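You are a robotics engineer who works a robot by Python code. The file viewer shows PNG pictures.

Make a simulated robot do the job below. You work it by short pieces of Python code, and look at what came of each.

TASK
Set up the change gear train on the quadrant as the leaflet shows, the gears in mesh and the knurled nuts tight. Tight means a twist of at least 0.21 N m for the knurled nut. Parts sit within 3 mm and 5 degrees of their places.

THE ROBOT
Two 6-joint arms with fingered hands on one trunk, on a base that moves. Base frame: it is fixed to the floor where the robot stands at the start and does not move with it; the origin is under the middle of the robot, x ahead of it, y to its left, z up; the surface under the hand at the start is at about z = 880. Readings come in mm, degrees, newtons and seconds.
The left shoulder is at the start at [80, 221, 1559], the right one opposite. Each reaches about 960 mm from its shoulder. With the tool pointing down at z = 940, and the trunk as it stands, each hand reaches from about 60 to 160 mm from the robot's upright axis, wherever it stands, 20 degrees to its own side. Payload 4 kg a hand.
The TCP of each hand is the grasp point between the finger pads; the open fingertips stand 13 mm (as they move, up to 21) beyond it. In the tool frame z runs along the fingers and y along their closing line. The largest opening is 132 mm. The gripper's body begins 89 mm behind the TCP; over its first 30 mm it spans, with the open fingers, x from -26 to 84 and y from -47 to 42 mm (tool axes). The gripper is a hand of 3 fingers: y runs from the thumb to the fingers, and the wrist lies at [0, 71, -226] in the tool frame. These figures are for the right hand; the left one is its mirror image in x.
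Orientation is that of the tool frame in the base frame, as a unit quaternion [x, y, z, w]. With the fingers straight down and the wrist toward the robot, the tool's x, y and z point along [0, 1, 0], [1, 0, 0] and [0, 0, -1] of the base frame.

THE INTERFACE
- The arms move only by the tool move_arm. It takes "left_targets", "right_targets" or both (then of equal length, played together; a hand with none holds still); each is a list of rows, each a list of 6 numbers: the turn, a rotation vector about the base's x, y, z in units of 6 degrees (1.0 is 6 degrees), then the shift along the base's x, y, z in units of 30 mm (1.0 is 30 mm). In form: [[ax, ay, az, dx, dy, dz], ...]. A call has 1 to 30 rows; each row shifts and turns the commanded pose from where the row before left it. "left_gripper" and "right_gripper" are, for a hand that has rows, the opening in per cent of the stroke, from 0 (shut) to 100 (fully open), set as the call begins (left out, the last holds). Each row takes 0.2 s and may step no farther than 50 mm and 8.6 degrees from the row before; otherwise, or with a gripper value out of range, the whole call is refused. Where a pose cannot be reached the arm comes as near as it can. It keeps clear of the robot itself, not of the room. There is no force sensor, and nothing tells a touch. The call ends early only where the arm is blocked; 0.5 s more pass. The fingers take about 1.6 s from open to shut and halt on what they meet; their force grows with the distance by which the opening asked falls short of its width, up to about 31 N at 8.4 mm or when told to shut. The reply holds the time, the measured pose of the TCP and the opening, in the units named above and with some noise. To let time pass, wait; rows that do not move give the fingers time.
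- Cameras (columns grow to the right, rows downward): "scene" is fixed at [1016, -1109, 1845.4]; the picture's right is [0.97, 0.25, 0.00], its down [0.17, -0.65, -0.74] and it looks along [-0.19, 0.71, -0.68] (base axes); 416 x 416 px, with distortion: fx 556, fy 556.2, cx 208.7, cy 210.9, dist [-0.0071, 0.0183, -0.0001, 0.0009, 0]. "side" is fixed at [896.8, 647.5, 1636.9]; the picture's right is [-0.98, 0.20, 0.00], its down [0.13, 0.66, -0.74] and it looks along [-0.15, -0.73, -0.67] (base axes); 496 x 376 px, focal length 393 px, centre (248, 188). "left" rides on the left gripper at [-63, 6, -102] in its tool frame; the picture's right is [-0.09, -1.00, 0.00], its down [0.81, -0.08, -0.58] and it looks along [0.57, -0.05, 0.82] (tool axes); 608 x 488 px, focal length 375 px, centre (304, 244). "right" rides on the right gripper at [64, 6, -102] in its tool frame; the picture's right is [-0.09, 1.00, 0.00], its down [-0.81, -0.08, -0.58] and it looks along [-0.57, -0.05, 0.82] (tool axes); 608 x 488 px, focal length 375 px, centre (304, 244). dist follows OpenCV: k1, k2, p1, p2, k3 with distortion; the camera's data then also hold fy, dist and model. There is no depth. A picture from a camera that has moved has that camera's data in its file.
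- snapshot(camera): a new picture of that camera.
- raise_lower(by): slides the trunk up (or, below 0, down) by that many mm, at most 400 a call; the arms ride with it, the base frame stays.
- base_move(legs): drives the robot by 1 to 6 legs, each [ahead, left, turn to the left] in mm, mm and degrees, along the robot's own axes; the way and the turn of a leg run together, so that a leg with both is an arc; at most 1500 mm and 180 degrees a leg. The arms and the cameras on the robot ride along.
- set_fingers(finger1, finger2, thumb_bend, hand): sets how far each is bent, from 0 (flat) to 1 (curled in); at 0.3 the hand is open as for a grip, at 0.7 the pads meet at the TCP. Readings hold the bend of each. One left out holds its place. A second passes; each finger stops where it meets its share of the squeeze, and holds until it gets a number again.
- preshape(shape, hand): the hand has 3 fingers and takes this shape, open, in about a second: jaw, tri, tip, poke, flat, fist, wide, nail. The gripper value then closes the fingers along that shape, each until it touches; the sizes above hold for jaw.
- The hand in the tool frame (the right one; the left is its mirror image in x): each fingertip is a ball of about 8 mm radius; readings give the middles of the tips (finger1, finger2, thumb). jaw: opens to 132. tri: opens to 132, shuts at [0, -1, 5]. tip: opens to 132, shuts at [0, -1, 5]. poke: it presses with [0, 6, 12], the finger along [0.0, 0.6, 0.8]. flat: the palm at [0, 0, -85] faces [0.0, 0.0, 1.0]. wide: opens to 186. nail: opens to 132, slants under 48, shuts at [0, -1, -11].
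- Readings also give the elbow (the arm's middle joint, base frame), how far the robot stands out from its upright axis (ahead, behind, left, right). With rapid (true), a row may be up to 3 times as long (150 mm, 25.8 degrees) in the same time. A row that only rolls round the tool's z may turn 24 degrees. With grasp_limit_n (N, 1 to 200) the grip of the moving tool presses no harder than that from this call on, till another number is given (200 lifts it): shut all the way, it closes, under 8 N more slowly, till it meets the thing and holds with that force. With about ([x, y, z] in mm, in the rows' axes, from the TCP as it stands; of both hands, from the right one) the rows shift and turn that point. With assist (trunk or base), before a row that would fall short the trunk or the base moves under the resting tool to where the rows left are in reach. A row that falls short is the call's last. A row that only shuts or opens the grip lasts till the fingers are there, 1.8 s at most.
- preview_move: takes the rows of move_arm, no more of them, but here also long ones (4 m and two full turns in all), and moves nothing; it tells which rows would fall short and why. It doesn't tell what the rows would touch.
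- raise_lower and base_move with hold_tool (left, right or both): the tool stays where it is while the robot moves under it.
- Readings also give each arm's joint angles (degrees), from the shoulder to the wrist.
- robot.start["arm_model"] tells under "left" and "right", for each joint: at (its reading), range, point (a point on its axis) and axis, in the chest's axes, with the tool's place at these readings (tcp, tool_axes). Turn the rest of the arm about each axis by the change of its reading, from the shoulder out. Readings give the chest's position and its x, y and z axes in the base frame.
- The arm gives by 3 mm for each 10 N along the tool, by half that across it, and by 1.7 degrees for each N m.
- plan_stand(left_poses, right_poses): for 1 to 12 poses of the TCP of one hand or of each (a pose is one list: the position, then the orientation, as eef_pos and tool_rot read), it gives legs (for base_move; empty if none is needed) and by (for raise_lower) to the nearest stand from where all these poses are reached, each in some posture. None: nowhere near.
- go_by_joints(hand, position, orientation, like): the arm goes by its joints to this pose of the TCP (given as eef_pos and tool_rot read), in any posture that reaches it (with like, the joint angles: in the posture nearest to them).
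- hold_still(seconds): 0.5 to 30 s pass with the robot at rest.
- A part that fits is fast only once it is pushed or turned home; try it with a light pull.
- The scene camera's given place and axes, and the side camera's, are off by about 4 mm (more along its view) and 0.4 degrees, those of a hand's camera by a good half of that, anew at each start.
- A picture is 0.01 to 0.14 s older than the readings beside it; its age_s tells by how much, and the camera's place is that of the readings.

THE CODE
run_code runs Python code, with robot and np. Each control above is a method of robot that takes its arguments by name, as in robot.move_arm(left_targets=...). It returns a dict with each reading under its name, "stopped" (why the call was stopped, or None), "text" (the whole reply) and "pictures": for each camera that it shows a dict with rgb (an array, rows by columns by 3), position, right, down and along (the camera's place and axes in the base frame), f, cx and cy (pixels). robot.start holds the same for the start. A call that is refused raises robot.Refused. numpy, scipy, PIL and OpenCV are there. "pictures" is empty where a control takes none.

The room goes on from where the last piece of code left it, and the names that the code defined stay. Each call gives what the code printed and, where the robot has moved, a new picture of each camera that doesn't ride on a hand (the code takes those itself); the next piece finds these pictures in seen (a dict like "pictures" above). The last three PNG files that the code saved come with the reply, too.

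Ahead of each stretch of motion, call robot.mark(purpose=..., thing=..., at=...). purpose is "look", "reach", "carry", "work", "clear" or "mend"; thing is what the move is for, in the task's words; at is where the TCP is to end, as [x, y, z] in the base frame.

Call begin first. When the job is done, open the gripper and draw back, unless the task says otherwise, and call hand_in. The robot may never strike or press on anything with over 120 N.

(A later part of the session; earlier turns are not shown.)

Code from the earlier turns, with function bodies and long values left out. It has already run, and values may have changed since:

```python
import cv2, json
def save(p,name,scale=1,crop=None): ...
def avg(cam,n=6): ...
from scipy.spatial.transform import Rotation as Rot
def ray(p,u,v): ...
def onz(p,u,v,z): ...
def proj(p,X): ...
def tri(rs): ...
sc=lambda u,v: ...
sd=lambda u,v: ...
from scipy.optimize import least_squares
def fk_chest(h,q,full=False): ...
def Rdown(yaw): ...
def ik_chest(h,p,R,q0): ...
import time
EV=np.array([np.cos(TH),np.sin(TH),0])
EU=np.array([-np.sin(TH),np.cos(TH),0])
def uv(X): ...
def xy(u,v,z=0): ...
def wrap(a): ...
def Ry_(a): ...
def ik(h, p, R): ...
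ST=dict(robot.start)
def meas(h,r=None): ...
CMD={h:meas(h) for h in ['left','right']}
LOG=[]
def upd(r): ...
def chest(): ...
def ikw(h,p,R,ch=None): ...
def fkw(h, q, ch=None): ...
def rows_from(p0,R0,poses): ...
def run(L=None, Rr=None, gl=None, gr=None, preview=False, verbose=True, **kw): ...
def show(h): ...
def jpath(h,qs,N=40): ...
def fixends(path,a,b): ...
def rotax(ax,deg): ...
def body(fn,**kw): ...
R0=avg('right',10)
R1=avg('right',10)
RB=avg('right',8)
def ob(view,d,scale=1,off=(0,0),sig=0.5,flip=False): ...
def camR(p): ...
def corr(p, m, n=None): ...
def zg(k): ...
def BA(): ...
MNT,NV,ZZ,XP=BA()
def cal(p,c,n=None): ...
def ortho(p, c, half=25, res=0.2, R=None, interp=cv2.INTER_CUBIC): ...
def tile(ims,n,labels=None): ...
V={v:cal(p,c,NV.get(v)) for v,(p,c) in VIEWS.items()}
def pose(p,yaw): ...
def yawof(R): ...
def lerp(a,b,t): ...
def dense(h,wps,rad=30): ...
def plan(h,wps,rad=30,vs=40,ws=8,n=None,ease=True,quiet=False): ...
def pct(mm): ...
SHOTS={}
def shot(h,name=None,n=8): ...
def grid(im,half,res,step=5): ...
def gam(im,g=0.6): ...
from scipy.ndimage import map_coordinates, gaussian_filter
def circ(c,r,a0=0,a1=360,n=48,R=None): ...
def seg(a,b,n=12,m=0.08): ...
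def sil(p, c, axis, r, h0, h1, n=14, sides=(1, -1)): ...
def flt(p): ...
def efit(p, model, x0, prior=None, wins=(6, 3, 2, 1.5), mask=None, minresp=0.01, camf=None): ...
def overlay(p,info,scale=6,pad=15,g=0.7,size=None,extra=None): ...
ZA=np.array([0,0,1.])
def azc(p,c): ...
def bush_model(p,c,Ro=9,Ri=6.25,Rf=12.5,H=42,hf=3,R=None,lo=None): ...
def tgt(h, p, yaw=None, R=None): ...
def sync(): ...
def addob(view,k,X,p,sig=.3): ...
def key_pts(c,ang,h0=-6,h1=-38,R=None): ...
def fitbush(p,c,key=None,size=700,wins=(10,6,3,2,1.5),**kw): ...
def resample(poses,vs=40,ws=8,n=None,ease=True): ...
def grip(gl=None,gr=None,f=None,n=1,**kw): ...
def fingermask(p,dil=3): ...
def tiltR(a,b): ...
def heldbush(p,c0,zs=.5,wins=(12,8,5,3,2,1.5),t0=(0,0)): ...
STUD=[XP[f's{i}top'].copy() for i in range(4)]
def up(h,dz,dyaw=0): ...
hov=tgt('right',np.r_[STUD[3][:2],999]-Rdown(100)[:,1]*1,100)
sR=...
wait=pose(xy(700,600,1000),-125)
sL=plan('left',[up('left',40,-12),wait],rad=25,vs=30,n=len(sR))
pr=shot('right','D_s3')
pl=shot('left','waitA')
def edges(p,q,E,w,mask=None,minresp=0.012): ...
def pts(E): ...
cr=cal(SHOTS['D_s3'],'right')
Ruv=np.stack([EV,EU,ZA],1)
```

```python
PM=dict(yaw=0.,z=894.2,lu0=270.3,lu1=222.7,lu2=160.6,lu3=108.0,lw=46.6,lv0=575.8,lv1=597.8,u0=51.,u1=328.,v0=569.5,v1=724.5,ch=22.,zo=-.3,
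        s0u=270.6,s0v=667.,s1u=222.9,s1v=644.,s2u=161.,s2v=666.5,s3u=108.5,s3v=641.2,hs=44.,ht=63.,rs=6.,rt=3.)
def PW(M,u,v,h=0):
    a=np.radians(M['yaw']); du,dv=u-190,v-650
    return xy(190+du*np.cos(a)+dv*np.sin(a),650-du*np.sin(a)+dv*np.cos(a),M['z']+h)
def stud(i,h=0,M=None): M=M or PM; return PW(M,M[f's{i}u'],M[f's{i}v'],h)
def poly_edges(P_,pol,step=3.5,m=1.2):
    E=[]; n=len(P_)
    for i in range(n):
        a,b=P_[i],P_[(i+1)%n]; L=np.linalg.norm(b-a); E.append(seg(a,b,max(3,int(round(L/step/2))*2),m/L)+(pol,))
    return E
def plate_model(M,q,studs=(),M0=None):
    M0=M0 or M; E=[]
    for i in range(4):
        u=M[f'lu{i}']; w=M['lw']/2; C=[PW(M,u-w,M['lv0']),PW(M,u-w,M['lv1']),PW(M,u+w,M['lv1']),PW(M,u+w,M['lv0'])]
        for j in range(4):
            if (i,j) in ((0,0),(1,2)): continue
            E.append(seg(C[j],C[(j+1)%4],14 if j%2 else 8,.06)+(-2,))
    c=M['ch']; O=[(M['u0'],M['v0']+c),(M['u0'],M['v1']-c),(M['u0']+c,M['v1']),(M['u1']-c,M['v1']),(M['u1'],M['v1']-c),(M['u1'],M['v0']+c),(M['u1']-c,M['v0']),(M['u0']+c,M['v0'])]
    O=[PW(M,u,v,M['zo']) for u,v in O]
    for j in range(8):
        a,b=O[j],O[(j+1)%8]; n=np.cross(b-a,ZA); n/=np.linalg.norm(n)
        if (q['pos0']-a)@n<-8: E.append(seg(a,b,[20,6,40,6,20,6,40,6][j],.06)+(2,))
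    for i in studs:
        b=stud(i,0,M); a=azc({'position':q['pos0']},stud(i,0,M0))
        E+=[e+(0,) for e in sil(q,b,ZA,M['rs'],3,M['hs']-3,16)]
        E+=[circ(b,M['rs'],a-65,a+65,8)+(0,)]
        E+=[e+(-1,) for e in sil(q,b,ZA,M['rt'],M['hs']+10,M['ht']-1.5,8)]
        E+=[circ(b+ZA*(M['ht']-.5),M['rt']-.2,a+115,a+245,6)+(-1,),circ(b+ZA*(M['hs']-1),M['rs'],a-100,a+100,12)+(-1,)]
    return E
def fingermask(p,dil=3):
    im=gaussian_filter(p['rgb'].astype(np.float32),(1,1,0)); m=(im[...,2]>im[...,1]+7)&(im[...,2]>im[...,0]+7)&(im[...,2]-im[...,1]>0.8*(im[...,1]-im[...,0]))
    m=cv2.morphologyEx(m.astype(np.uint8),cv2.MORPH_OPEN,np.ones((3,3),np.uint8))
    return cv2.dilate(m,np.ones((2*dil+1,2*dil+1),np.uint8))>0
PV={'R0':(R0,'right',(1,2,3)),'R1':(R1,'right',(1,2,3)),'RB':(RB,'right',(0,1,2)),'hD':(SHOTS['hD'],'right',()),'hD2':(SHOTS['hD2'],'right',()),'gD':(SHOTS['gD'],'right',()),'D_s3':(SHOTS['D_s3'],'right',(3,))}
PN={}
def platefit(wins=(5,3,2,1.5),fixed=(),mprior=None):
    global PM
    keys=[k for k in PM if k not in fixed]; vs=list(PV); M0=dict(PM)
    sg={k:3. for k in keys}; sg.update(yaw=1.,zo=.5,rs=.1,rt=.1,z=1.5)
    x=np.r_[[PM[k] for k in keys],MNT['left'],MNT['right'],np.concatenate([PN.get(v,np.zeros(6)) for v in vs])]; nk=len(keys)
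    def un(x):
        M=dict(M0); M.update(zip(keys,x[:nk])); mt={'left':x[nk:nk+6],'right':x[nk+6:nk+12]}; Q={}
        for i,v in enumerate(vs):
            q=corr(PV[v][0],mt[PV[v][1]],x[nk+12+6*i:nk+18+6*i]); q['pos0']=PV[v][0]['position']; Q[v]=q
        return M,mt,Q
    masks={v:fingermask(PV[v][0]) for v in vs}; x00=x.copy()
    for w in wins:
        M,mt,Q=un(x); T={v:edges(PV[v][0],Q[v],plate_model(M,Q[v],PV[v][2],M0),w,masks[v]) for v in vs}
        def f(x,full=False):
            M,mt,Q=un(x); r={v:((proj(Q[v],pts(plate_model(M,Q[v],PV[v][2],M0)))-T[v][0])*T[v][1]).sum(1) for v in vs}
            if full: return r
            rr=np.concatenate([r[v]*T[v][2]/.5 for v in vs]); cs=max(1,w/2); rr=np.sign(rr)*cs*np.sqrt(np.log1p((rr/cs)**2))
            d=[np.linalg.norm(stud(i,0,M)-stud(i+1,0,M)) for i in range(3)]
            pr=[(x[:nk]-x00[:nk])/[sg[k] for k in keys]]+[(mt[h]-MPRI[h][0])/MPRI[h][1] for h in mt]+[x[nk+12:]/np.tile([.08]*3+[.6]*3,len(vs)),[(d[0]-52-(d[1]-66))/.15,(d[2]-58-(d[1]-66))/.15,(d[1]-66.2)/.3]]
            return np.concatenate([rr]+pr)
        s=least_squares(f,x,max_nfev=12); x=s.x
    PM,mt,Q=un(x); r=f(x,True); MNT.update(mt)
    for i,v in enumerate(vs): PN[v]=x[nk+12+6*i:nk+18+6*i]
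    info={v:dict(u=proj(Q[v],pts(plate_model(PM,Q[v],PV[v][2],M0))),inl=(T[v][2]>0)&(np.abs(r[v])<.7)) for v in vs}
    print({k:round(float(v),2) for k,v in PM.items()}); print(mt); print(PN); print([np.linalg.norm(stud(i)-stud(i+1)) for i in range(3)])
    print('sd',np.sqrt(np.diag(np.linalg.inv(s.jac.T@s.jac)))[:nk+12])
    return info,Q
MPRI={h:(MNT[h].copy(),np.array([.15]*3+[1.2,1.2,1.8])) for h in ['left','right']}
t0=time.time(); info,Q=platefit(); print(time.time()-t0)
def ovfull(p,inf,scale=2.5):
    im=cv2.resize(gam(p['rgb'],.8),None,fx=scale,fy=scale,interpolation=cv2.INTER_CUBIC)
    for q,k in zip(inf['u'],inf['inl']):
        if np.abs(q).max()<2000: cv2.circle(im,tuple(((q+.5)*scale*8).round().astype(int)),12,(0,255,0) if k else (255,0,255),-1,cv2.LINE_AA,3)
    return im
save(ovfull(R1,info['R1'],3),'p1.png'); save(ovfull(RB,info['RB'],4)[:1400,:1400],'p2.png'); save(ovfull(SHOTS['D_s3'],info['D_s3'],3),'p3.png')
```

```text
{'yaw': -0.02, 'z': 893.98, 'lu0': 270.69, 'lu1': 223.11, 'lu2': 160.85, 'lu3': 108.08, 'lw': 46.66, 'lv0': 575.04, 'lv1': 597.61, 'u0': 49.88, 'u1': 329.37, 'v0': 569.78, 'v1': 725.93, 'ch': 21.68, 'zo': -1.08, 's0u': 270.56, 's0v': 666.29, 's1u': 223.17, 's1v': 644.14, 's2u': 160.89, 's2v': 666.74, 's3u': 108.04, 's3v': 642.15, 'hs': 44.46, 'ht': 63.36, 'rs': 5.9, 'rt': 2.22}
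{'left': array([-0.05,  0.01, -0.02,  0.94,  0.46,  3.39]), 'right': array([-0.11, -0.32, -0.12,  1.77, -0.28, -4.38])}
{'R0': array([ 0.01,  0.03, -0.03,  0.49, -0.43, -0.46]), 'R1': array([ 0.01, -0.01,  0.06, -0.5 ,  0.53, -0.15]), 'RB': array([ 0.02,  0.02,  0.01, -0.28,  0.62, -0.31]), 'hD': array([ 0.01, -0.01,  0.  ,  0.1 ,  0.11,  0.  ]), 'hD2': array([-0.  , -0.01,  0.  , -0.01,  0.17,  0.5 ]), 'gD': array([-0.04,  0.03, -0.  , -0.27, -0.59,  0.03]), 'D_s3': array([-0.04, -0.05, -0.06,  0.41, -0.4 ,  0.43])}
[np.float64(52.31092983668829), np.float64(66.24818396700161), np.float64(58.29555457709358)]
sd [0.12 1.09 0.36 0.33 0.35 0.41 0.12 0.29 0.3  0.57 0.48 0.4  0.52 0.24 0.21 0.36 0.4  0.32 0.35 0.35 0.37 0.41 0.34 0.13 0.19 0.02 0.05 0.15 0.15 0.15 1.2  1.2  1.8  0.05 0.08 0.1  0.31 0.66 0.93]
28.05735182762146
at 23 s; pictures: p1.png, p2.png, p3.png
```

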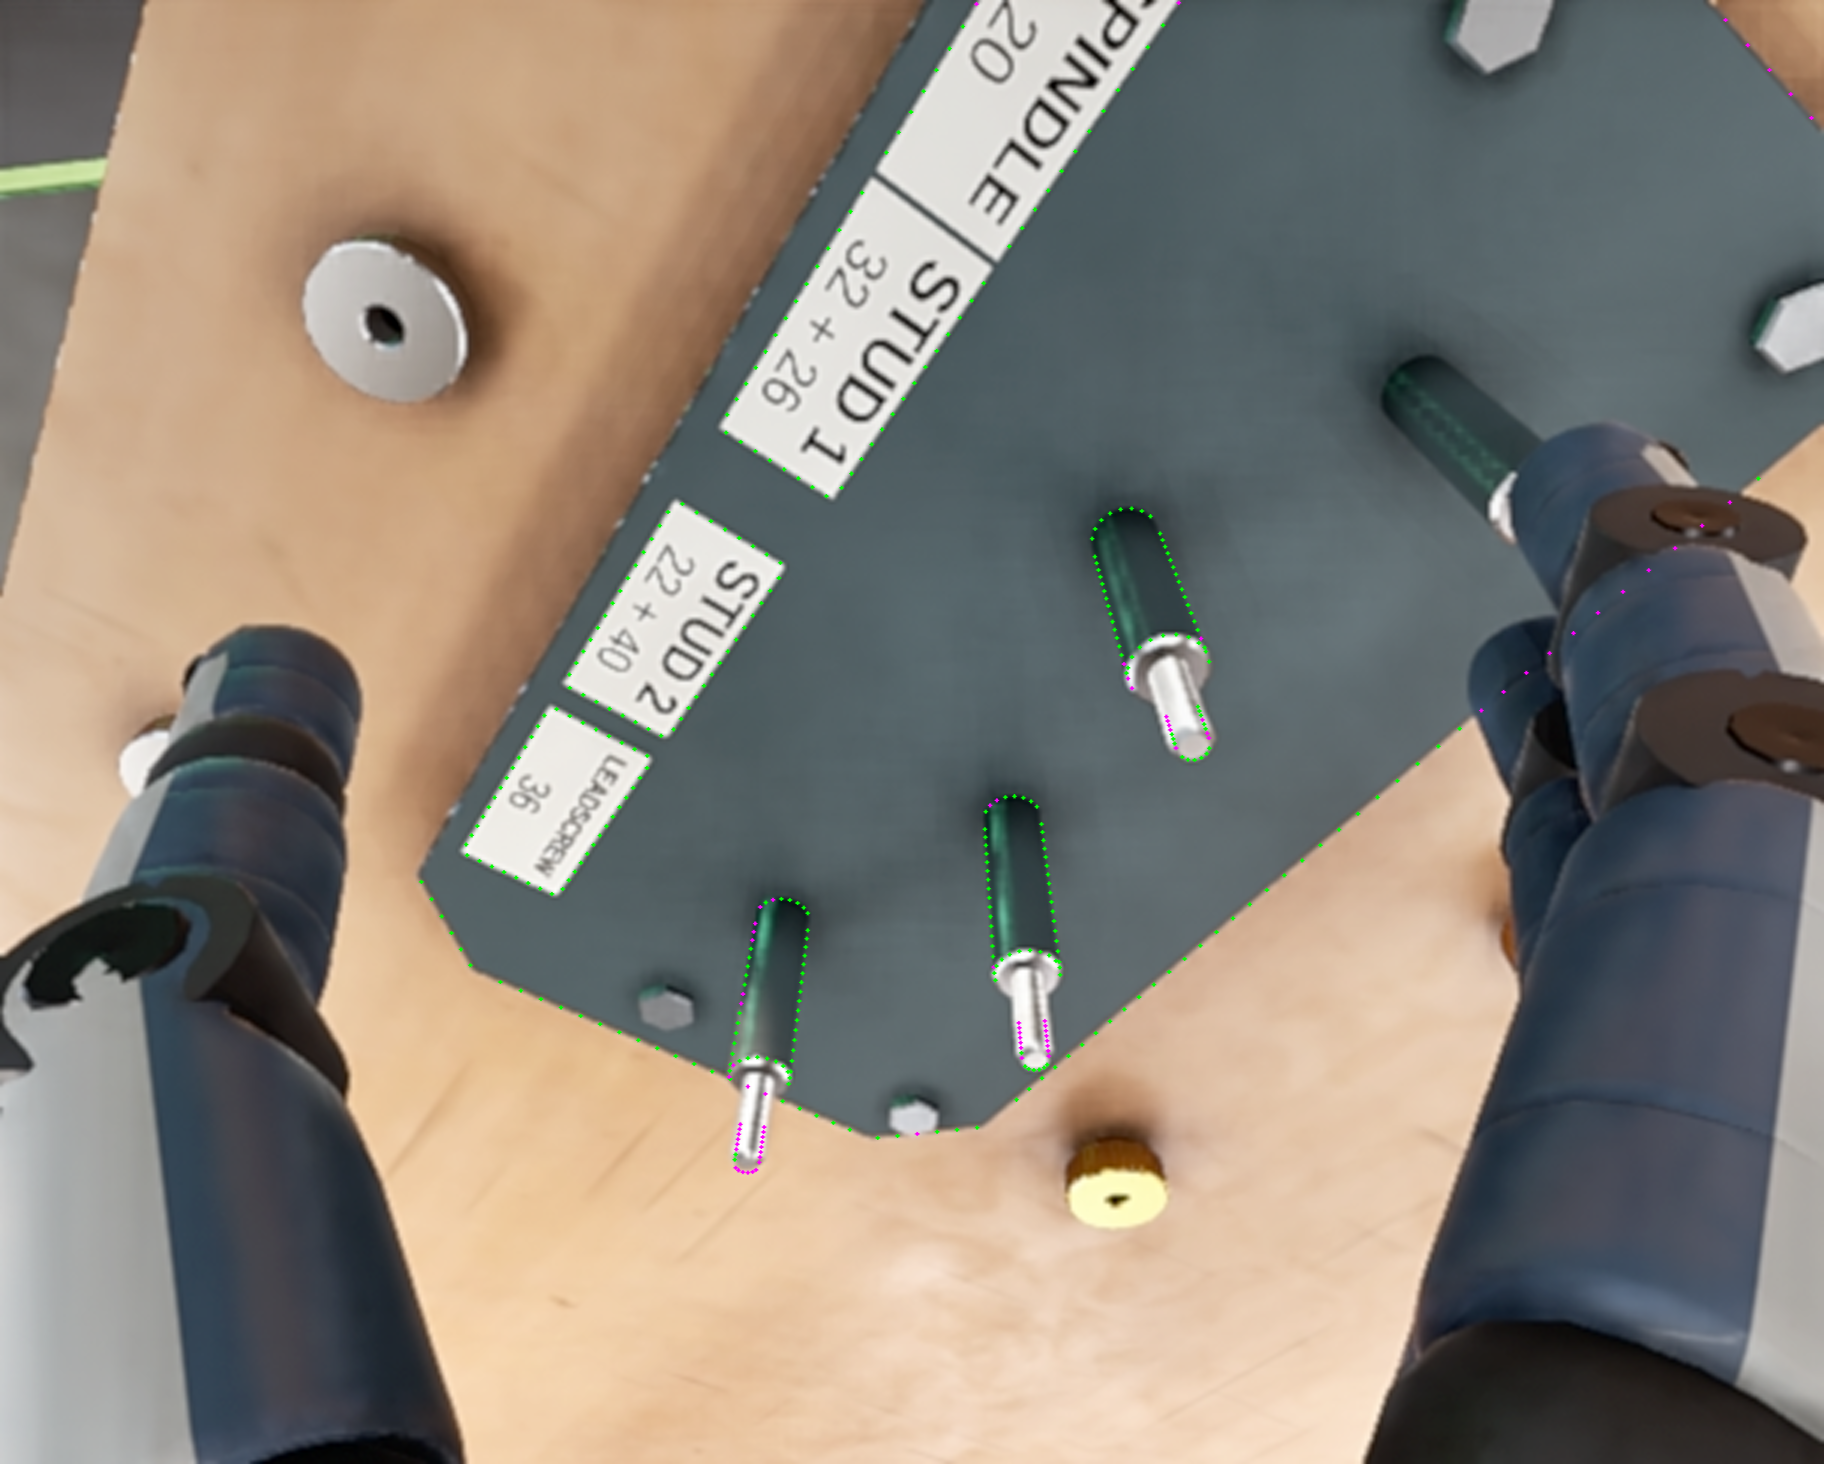

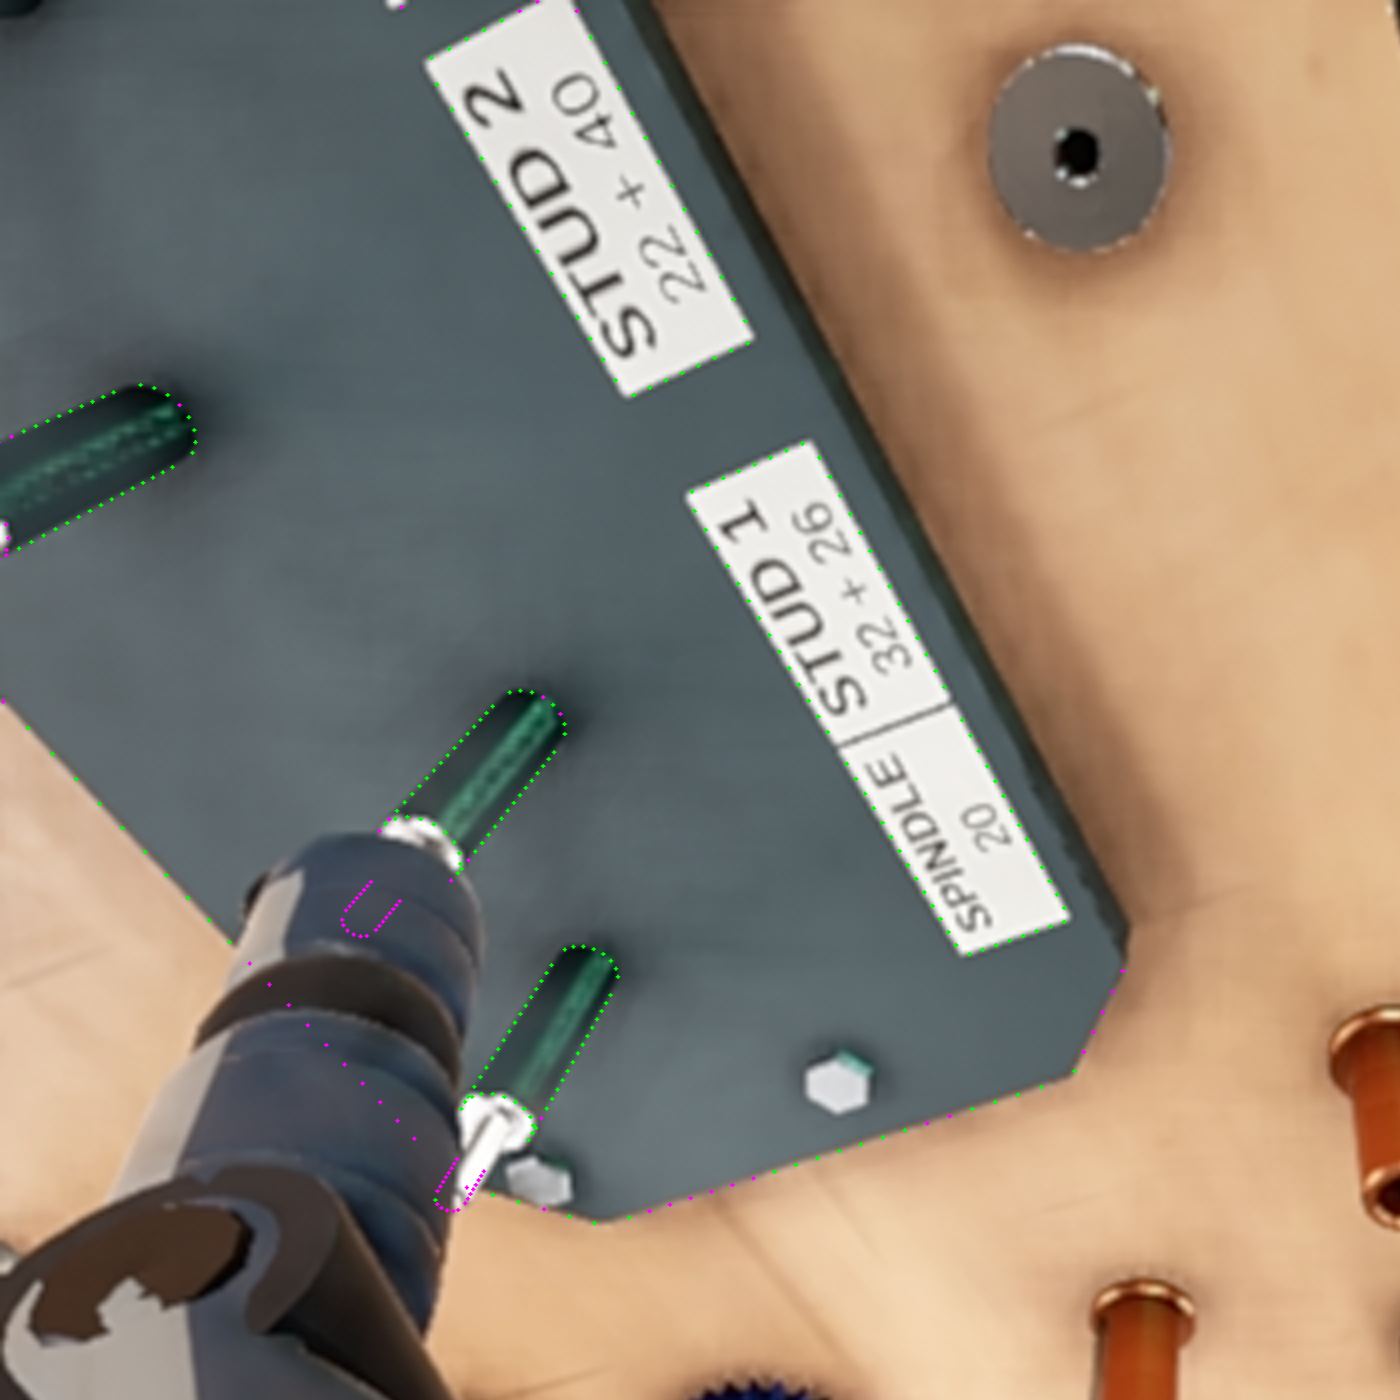

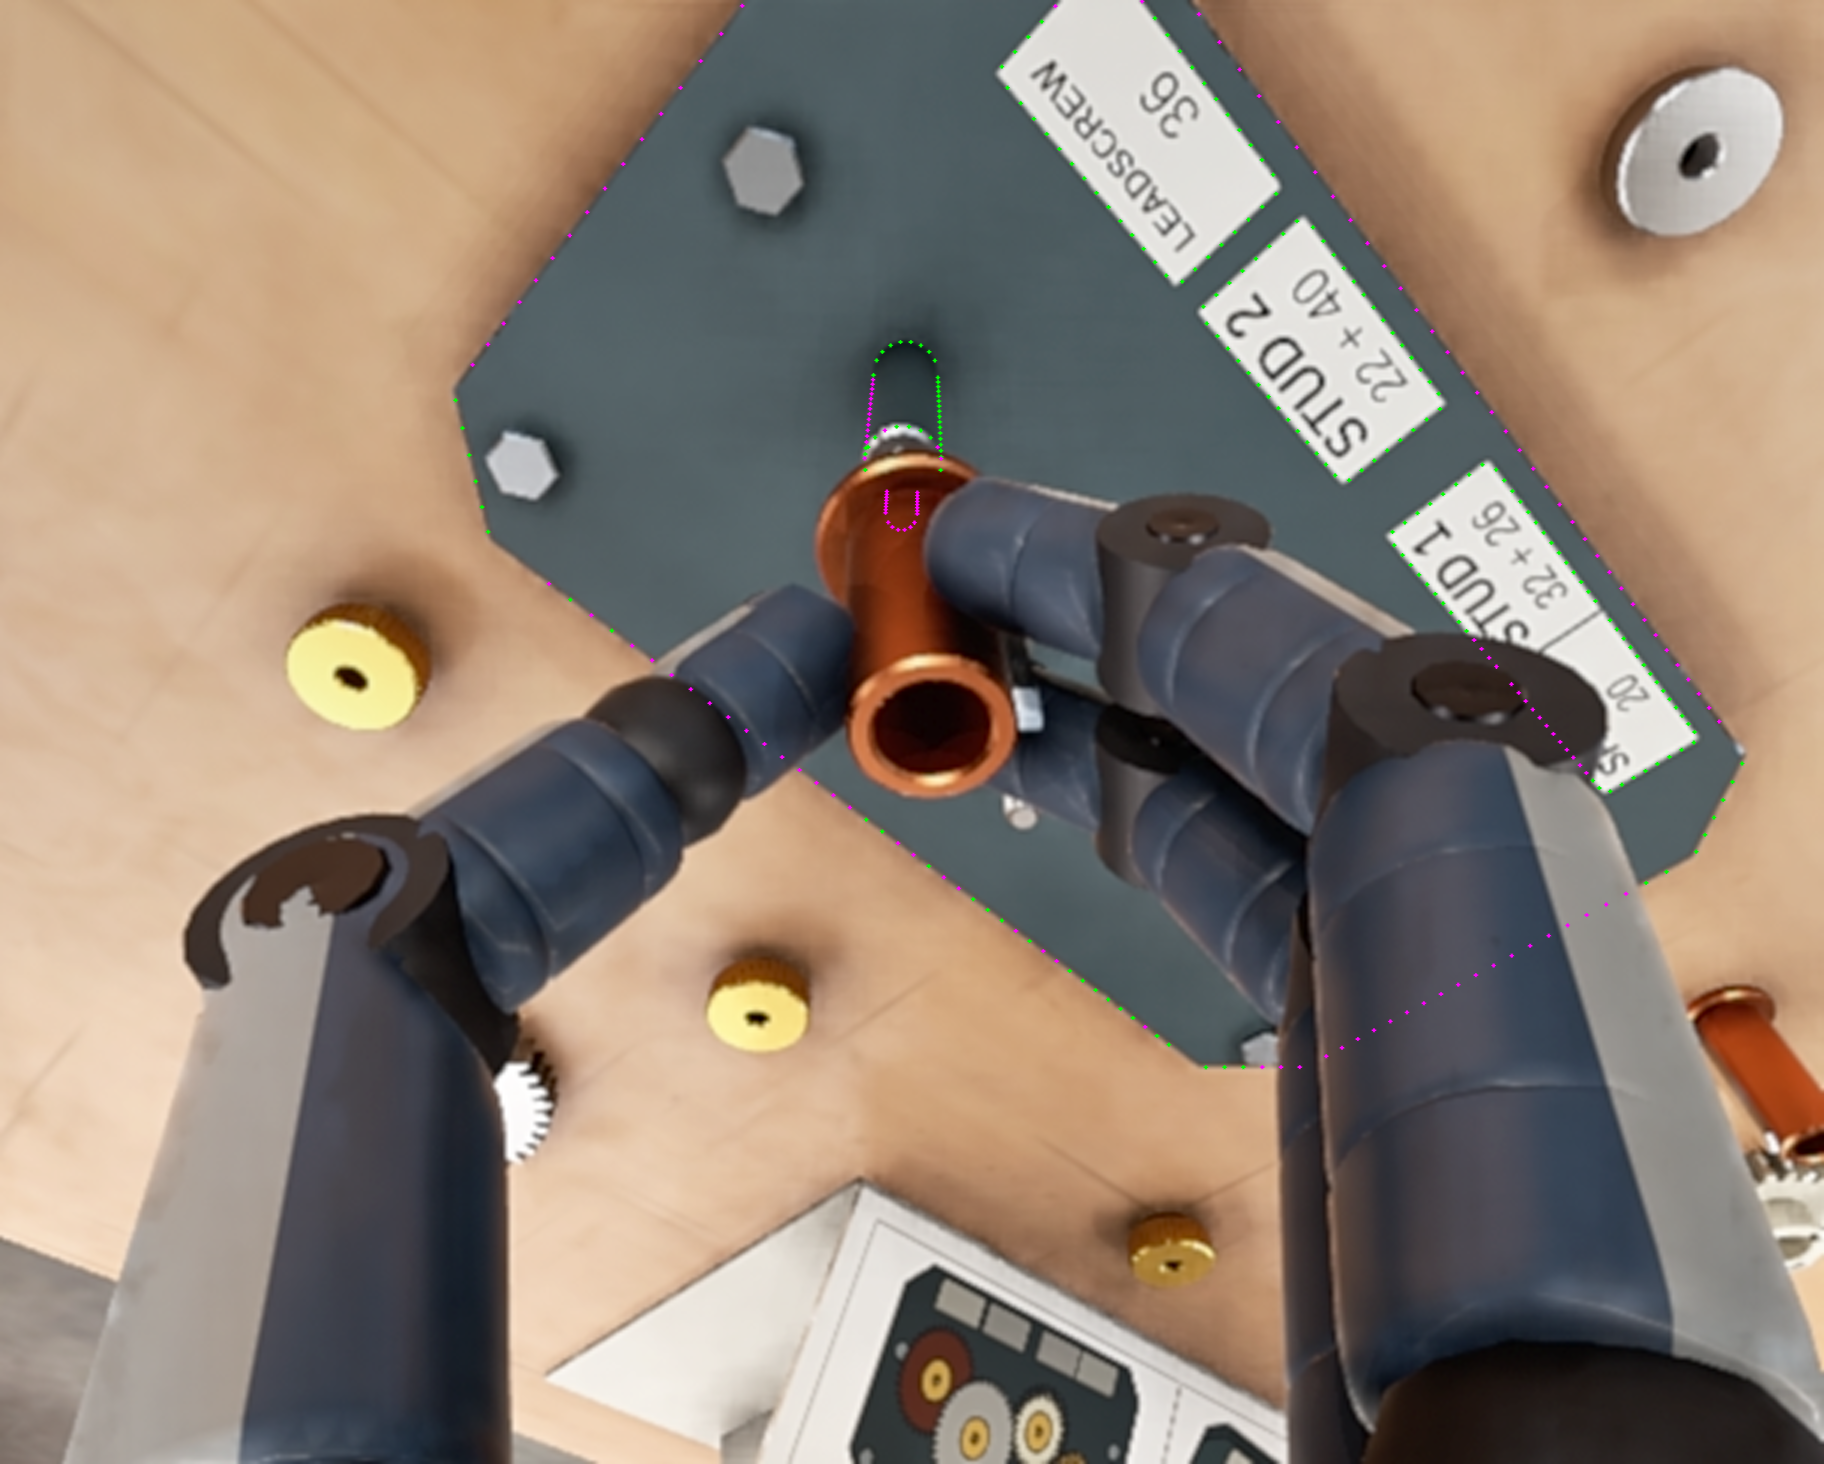

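```python
def sil(p,c,axis,r,h0,h1,n=14,sides=(1,-1)):
    w=p['position']-c; w=w-axis*(w@axis); L=np.linalg.norm(w); w/=L; s=np.cross(axis,w); ca=min(r/L,.999); sa=np.sqrt(1-ca*ca); out=[]
    for k in sides:
        e=c+r*(w*ca+k*s*sa); out.append(seg(e+axis*h0,e+axis*h1,n,0) if k>0 else seg(e+axis*h1,e+axis*h0,n,0))
    return out
def flt(p):
    if 'F2' not in p: p['F2']=gaussian_filter(p['rgb'].astype(np.float32)/255,(0.6,0.6,0))
    return p['F2']
PM['rt']=2.9
info,Q=platefit(wins=(3,2,1.5))
def locate(p,studs=(),wins=(10,5,3,2,1.5),mask=None,sig=(.1,1.0),extra=None):
    h=p['hand']; base=cal(p,h); flt(base); m=fingermask(p) if mask is None else mask; x=np.zeros(6)
    def cam(x): q=corr(base,np.zeros(6),x); q['pos0']=p['position']; return q
    mod=lambda q: plate_model(PM,q,studs)+(extra(q) if extra else [])
    for w in wins:
        q=cam(x); E=mod(q); T=edges(base,q,E,w,m); Pp=pts(E)
        def f(x,full=False):
            r=((proj(cam(x),Pp)-T[0])*T[1]).sum(1)
            if full: return r
            rr=r*T[2]/.5; cs=max(1,w/2); return np.r_[np.sign(rr)*cs*np.sqrt(np.log1p((rr/cs)**2)),x/([sig[0]]*3+[sig[1]]*3)]
        x=least_squares(f,x).x
    r=f(x,True); inf=dict(u=proj(cam(x),Pp),inl=(T[2]>0)&(np.abs(r)<.7)); q=cam(x); q['n']=x; q['inf']=inf
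    print('locate',x,'inliers',inf['inl'].sum(),'of',(T[2]>0).sum(),'rms',round(float(np.sqrt((r[inf['inl']]**2).mean())),2)); return q
def bush_model(p,c,Ro=9,Ri=6.25,Rf=13,H=43.5,hf=3,R=None,lo=None):
    ax=ZA if R is None else R[:,2]; a=azc(p,c)
    E=[circ(c-ax*.75,Ro,a+100,a+260,20,R)+(0,), circ(c-ax*.75,Ri,a+110,a+250,18,R)+(1,)]
    E+=[e+(0,) for e in sil(p,c,ax,Ro,-(lo or H-14),-2)]
    E+=[circ(c-ax*(H-.6),Rf,a-100,a+100,30,R)+(0,)]
    return E
q=locate(SHOTS['D_s3'],(3,))
save(np.concatenate([gam(SHOTS[n]['rgb'][135:275,250:365],.7) for n in ['gD','cD','D_s3','waitA']],1),'z1.png',4)
```

```text
{'yaw': -0.04, 'z': 893.89, 'lu0': 270.66, 'lu1': 223.14, 'lu2': 160.91, 'lu3': 108.16, 'lw': 46.48, 'lv0': 575.06, 'lv1': 597.48, 'u0': 49.72, 'u1': 329.6, 'v0': 569.4, 'v1': 725.99, 'ch': 21.93, 'zo': -1.23, 's0u': 270.52, 's0v': 666.1, 's1u': 223.2, 's1v': 643.99, 's2u': 161.0, 's2v': 666.66, 's3u': 108.2, 's3v': 642.03, 'hs': 44.61, 'ht': 62.5, 'rs': 5.91, 'rt': 2.9}
{'left': array([-0.05,  0.01, -0.02,  0.94,  0.46,  3.39]), 'right': array([-0.09, -0.33, -0.1 ,  1.81, -0.36, -4.26])}
{'R0': array([ 0.02,  0.04, -0.03,  0.5 , -0.44, -0.46]), 'R1': array([-0.  , -0.  ,  0.05, -0.51,  0.56, -0.16]), 'RB': array([ 0.04,  0.  ,  0.02, -0.22,  0.63, -0.34]), 'hD': array([-0.01,  0.01, -0.01, -0.09, -0.11, -0.03]), 'hD2': array([-0.01, -0.01,  0.02, -0.02,  0.15,  0.52]), 'gD': array([-0.04,  0.03, -0.02, -0.18, -0.51,  0.04]), 'D_s3': array([-0.03, -0.02, -0.06,  0.54, -0.32,  0.45])}
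[np.float64(52.22782496572545), np.float64(66.21011646330902), np.float64(58.258606508093195)]
sd [0.12 1.09 0.36 0.33 0.35 0.41 0.12 0.29 0.3  0.54 0.45 0.34 0.5  0.17 0.17 0.36 0.4  0.32 0.34 0.35 0.37 0.41 0.34 0.13 0.18 0.02 0.03 0.15 0.15 0.15 1.2  1.2  1.8  0.05 0.08 0.1  0.3  0.66 0.93]
locate [-0.02 -0.01 -0.06  0.58 -0.33  0.48] inliers 226 of 232 rms 0.16
at 23 s; pictures: z1.png
```

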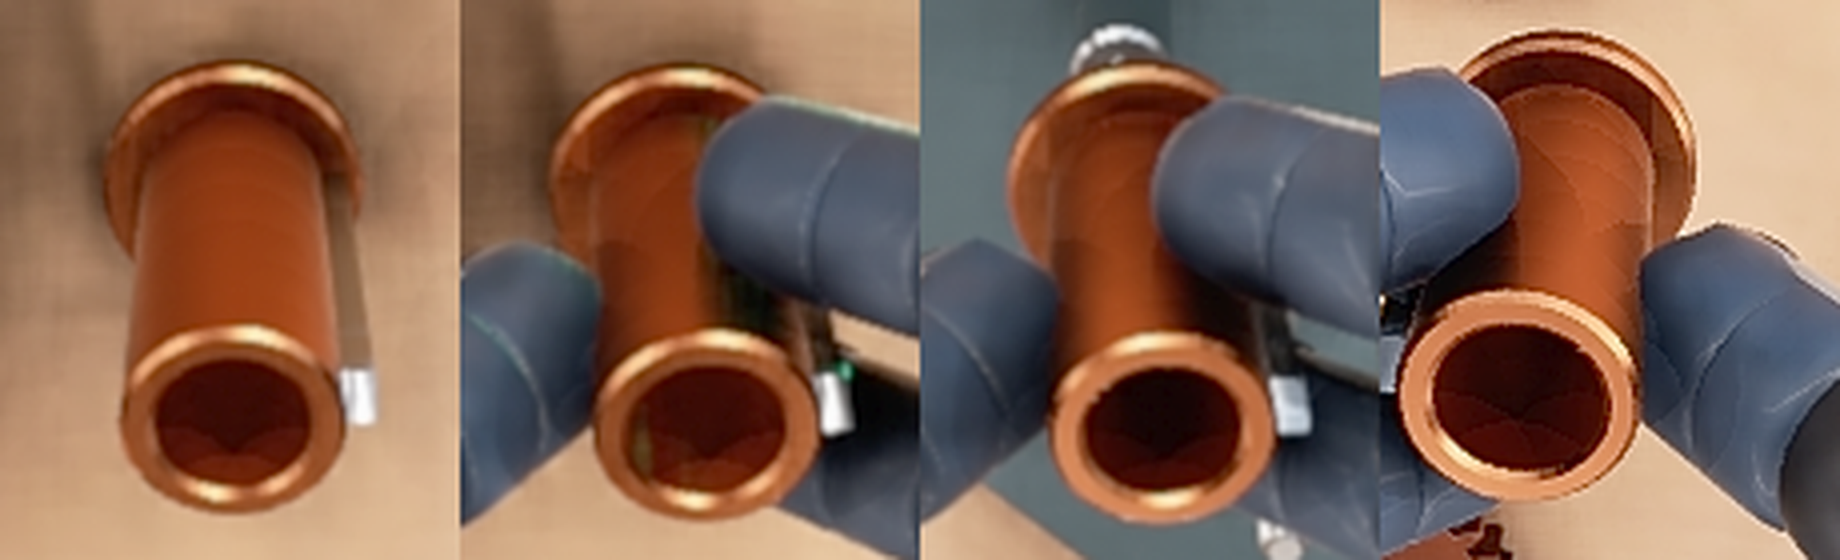

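```python
def c2w(q,Xc): return q['position']+camR(q)@Xc
def w2c(q,X): return camR(q).T@(X-q['position'])
qg=locate(SHOTS['gD']); qh=locate(SHOTS['hD2']); ims=[]
for qq in (qh,qg):
    x,inf=efit(qq,lambda x:bush_model(qq,x[:3],H=x[3]),[604.2,-121.5,924,43.5],wins=(4,2,1.5),prior=np.array([5,5,5,1])); print(x,inf['frac'],inf['rms']); ims.append(overlay(qq,inf,size=600))
c0=c2w(q,w2c(qg,x[:3])); HB=x[3]
def heldbush(p,c0,zs=.3,wins=(6,4,3,2,1.5),t0=(0,0),H=43.5):
    x,inf=efit(p,lambda x:bush_model(p,x[:3],H=H,R=tiltR(*x[3:5])),np.r_[c0,t0],wins=wins,prior=np.array([5,5,zs,5,5]),mask=fingermask(p,2))
    return x,inf
x,inf=heldbush(q,c0+CMD['right'][1][:,1]*.7,H=HB,t0=(-2.5,0)); ax=tiltR(*x[3:5])[:,2]; bot=x[:3]-ax*HB
print(c0,x,inf['frac'],inf['rms'],'bottom-stud tip',bot-stud(3,PM['ht'])); ims.append(overlay(q,inf,size=600))
save(tile(ims,3),'z2.png')
```

```text
locate [-0.04  0.04 -0.02 -0.21 -0.53  0.13] inliers 47 of 47 rms 0.18
locate [-0.01  0.    0.02 -0.05  0.16  0.67] inliers 53 of 53 rms 0.16
[ 604.5  -121.52  921.95   39.5 ] 0.8125 0.24072795842188466
[ 603.86 -121.79  923.81   42.99] 0.9166666666666666 0.22591970912210826
[ 562.96 -326.59 1005.53] [ 563.78 -325.41 1005.53   -3.61    1.39] 0.5833333333333334 0.3513861794755849 bottom-stud tip [1.4  1.64 6.24]
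at 23 s; pictures: z2.png
```

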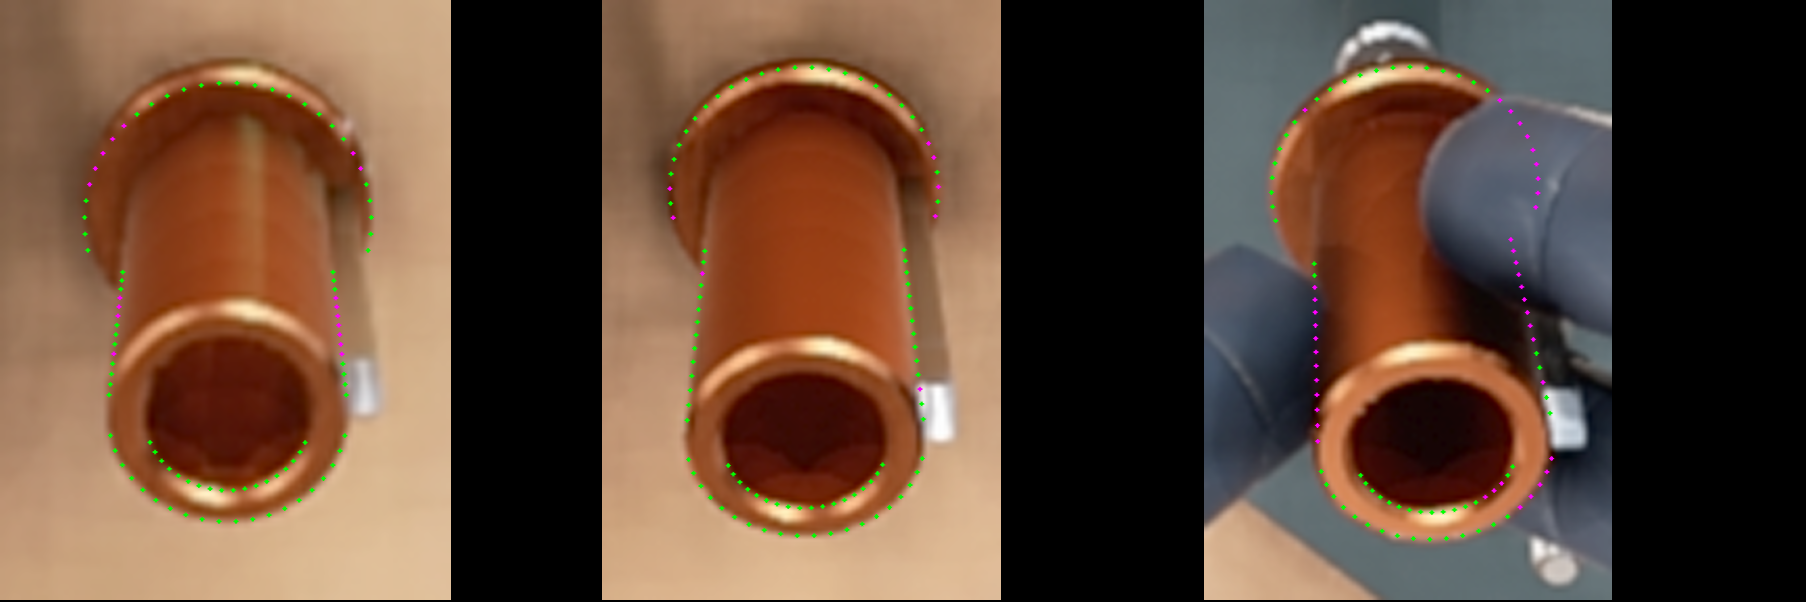

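```python
def moved(P_,pivot,Rc,shift): return (pivot+shift+Rc@(P_[0]-pivot),Rc@P_[1])
def dz(P_,d): return (P_[0]+[0,0,d],P_[1])
e=bot-stud(3,PM['ht']); P1=moved(CMD['right'],bot,tiltR(-3.6,1.0).T,np.r_[-e[:2],0])
zb=bot[2]-PM['z']; print(zb)
sR=plan('right',[dz(P1,-4),dz(P1,-(zb-47))],rad=2,vs=8,ws=2)+[dz(P1,-(zb-h)) for h in (44,41,37,33)]
robot.mark(purpose='carry',thing='keyed bush onto the leadscrew stud',at=dz(P1,-zb)[0].tolist())
run(None,sR)
pr=shot('right','D_s3b'); q2=locate(pr)
x2,inf=heldbush(q2,c2w(q2,w2c(q,x[:3])),H=HB,zs=1); ax=tiltR(*x2[3:5])[:,2]; print(x2,inf['frac'],'bottom-stud base',x2[:3]-ax*HB-stud(3),ST['right_fingertips'])
save(overlay(q2,inf,size=800,pad=40),'z2.png')
```

```text
68.74668143749648
right rows 7 min margin 38.9 max joint step 2.1
t=25.9 right pos [ 560.2 -333.2  963. ] err [ 0.7  -0.48 -0.11] roterr [-0.07  0.04 -0.02] open 10.5
locate [-0.02  0.02  0.03 -1.45 -0.17 -0.97] inliers 201 of 204 rms 0.11
[ 559.55 -330.87  975.38    1.     -2.63] 0.5520833333333334 bottom-stud base [ 0.2  -0.36 38.55] [[11.8, 10.7, 5.0], [-11.9, 10.7, 4.6], [0.5, -13.2, 2.7]]
at 26 s; pictures: scene, side, z2.png
```

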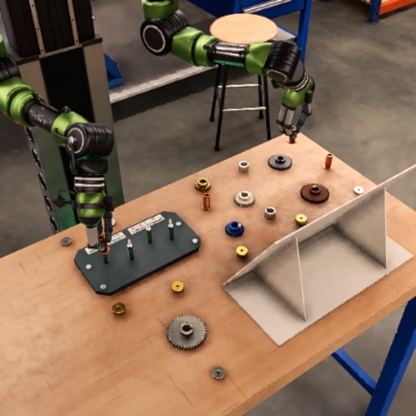

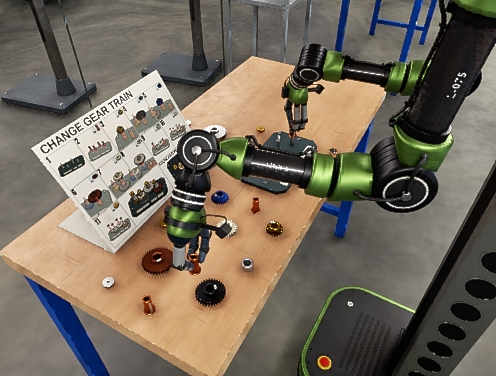

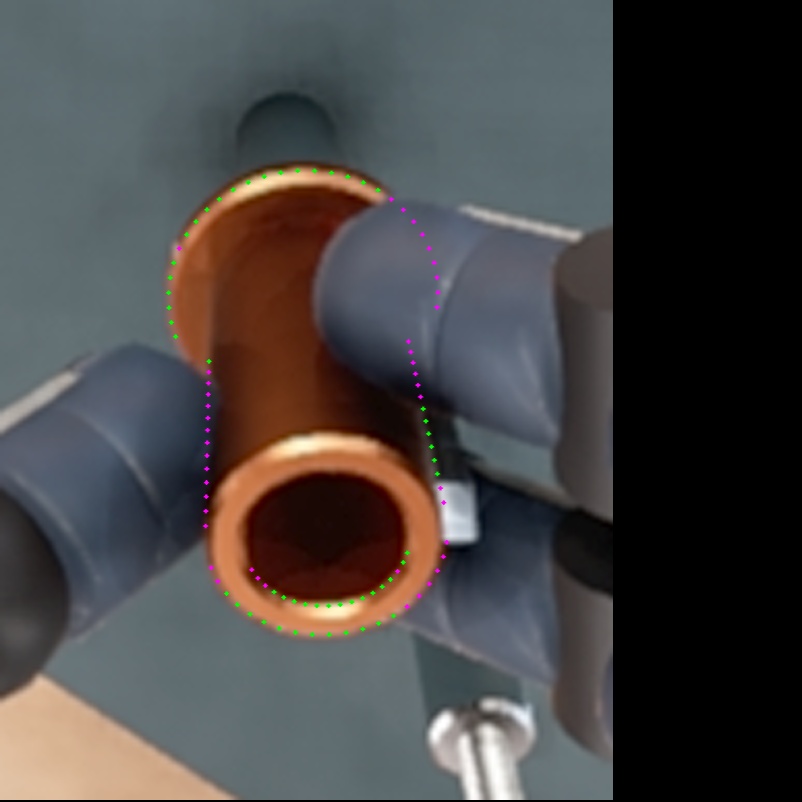

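```python
def slip(pa,pb,center,rad,mode=cv2.MOTION_AFFINE):
    a=cv2.cvtColor(pa['rgb'],cv2.COLOR_RGB2GRAY).astype(np.float32); b=cv2.cvtColor(pb['rgb'],cv2.COLOR_RGB2GRAY).astype(np.float32)
    x0,y0=int(round(center[0]-rad)),int(round(center[1]-rad)); T=a[y0:y0+2*rad+1,x0:x0+2*rad+1]
    m=20; Sx=b[max(y0-m,0):y0+2*rad+1+m,max(x0-m,0):x0+2*rad+1+m]; r=cv2.matchTemplate(Sx,T,cv2.TM_CCOEFF_NORMED); _,mx,_,loc=cv2.minMaxLoc(r)
    Wm=np.array([[1,0,max(x0-m,0)+loc[0]],[0,1,max(y0-m,0)+loc[1]]],np.float32)
    try: cc,Wm=cv2.findTransformECC(T,b,Wm,mode,(3,60,1e-5),None,3)
    except cv2.error: cc=mx
    d=Wm@[rad,rad,1]-[x0+rad,y0+rad]; return d,float(np.sqrt(abs(np.linalg.det(Wm[:,:2])))),round(float(cc),3)
ct=proj(q,x[:3]); d=slip(SHOTS['D_s3'],SHOTS['D_s3b'],ct,27); print(d)
if np.abs(d[0]).max()<3:
    P2=CMD['right']; sR=[dz(P2,-h) for h in (6,13,20,26,30,33,34.5,34.5)]
    run(None,sR)
    pr=shot('right','D_s3c'); q3=locate(pr); print(slip(SHOTS['D_s3'],pr,ct,27))
    x3,inf=heldbush(q3,c2w(q3,w2c(q,x[:3])),H=HB,zs=.1); ax=tiltR(*x3[3:5])[:,2]; print(x3,inf['frac'],'bottom-stud base',x3[:3]-ax*HB-stud(3),ST['right_fingertips'])
    save(overlay(q3,inf,size=800,pad=40),'z3.png')
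```

```text
(array([-0.2 , -0.93]), 1.007001280784607, 0.958)
t=27.7 right pos [ 560.9 -332.6  927.5] err [ 1.4   0.12 -1.11] roterr [-0.18  0.03 -0.02] open 10.5
locate [-0.01 -0.01 -0.01  0.23 -0.39 -0.01] inliers 193 of 194 rms 0.2
(array([-21.08, -32.47]), 0.6304713487625122, 0.478)
[ 563.43 -329.05  938.2    -0.89    1.78] 0.46875 bottom-stud base [0.76 0.04 1.34] [[13.2, 10.6, 3.9], [-11.9, 10.7, 4.6], [0.5, -13.2, 2.7]]
at 28 s; pictures: scene, side, z3.png
```

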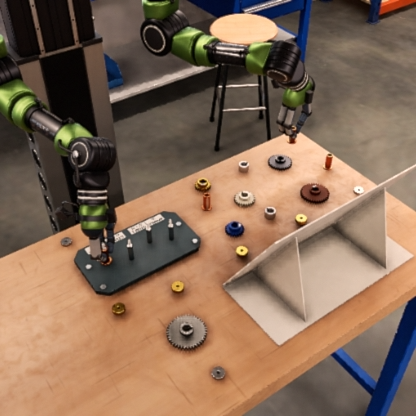

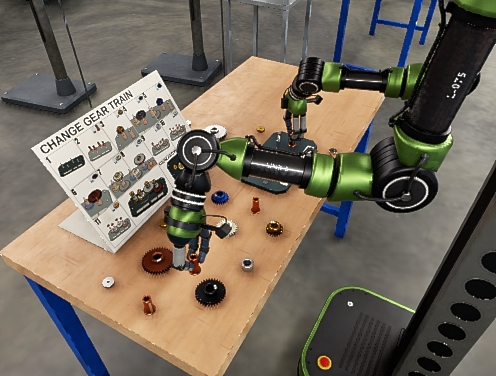

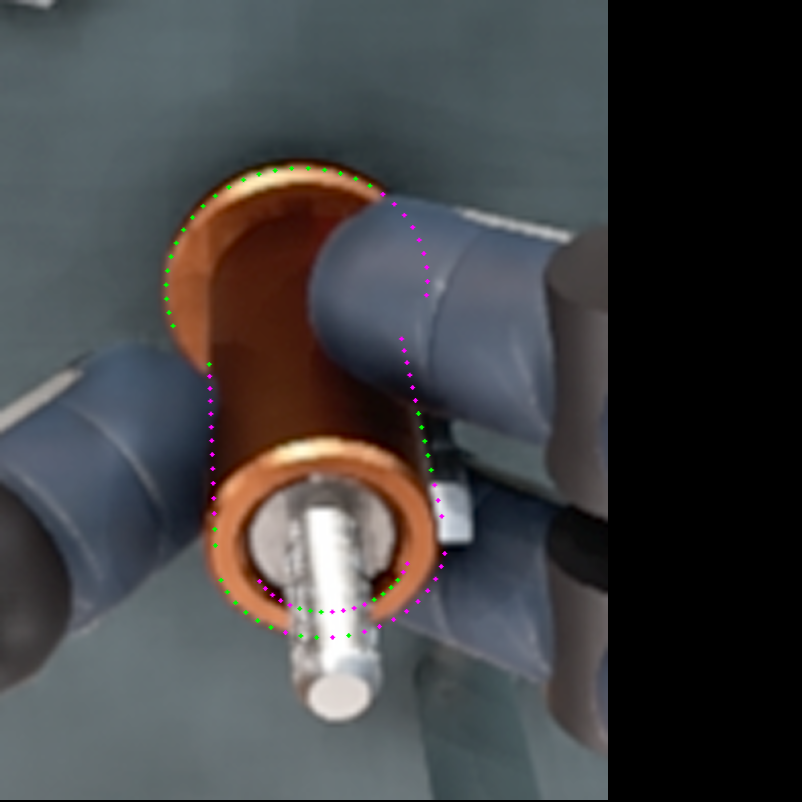

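```python
def bush_model(p,c,Ro=9,Ri=6.25,Rf=13,H=43.5,hf=3,R=None,lo=None):
    ax=ZA if R is None else R[:,2]; a=azc(p,c)
    E=[circ(c-ax*.75,Ro,a+115,a+245,20,R)+(0,), circ(c-ax*.75,Ri,a+110,a+250,18,R)+(1,), circ(c,Ri+.55,a-70,a+70,18,R)+(1,)]
    E+=[e+(0,) for e in sil(p,c,ax,Ro,-(lo or H-14),-2,8)]
    E+=[circ(c-ax*(H-.6),Rf,a-100,a+100,30,R)+(0,)]
    return E
def key_pts(c,ang,h0=-5,h1=-38,R=None):
    e=np.array([np.cos(np.radians(ang)),np.sin(np.radians(ang)),0]); t=np.cross(ZA,e)
    return np.array([c+e*r+t*s+ZA*h for r,s in((11.6,2.5),(11.6,-2.5)) for h in np.linspace(h0,h1,8)]+[c+e*11.6+ZA*-1.8])
ZB=924.0
robot.mark(purpose='clear',thing='keyed bush on the leadscrew stud',at=(CMD['right'][0]+[0,0,55]).tolist())
grip(None,pct(42))
prr=shot('right','D_rel')
hov=tgt('right',[734.3,-78.0,952],152)
s1=plan('right',[(CMD['right'][0]+[0,0,62],Rdown(103)),(np.r_[xy(330,630)[:2],990],Rdown(140)),hov],rad=[14,50],vs=36)
robot.mark(purpose='reach',thing='keyed bush',at=hov[0].tolist())
run(None,s1)
pr=shot('right','hC'); cr=cal(pr,'right')
cC,i2=fitbush(cr,np.array([734.3,-78,ZB]),282)
q4=locate(prr); cs=stud(3,43.3); x,inf=efit(q4,lambda x:bush_model(q4,np.r_[cs[:2],x[0]]),[cs[2]],wins=(5,3,2)); print('seated top z',x-PM['z'])
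save(tile([overlay(q4,inf,size=700,extra=proj(q4,key_pts(np.r_[cs[:2],x],100))),i2],2),'z1.png'); save(pr,'z2.png',2)
```

```text
t=29.1 right pos [ 559.8 -333.1  927.7] err [ 0.3  -0.38 -0.91] roterr [-0.07  0.04 -0.02] open 42.4
right tips [[12.0, 27.4, 4.7], [-11.4, 29.3, 5.4], [-0.1, -28.3, 3.3]] [0.58, 0.57, 0.57]
right rows 13 min margin 37.6 max joint step 6.3
t=32.2 right pos [735.1 -77.5 951. ] err [ 1.6  0.7 -1. ] roterr [0.08 0.31 0.01] open 42.4
bush [733.5  -76.09 924.  ] 0.8431372549019608 0.37051386962482574
locate [ 0.01  0.04 -0.03 -0.31 -0.27 -0.5 ] inliers 133 of 134 rms 0.19
seated top z [43.81]
at 32 s; pictures: scene, side, z1.png, z2.png
```

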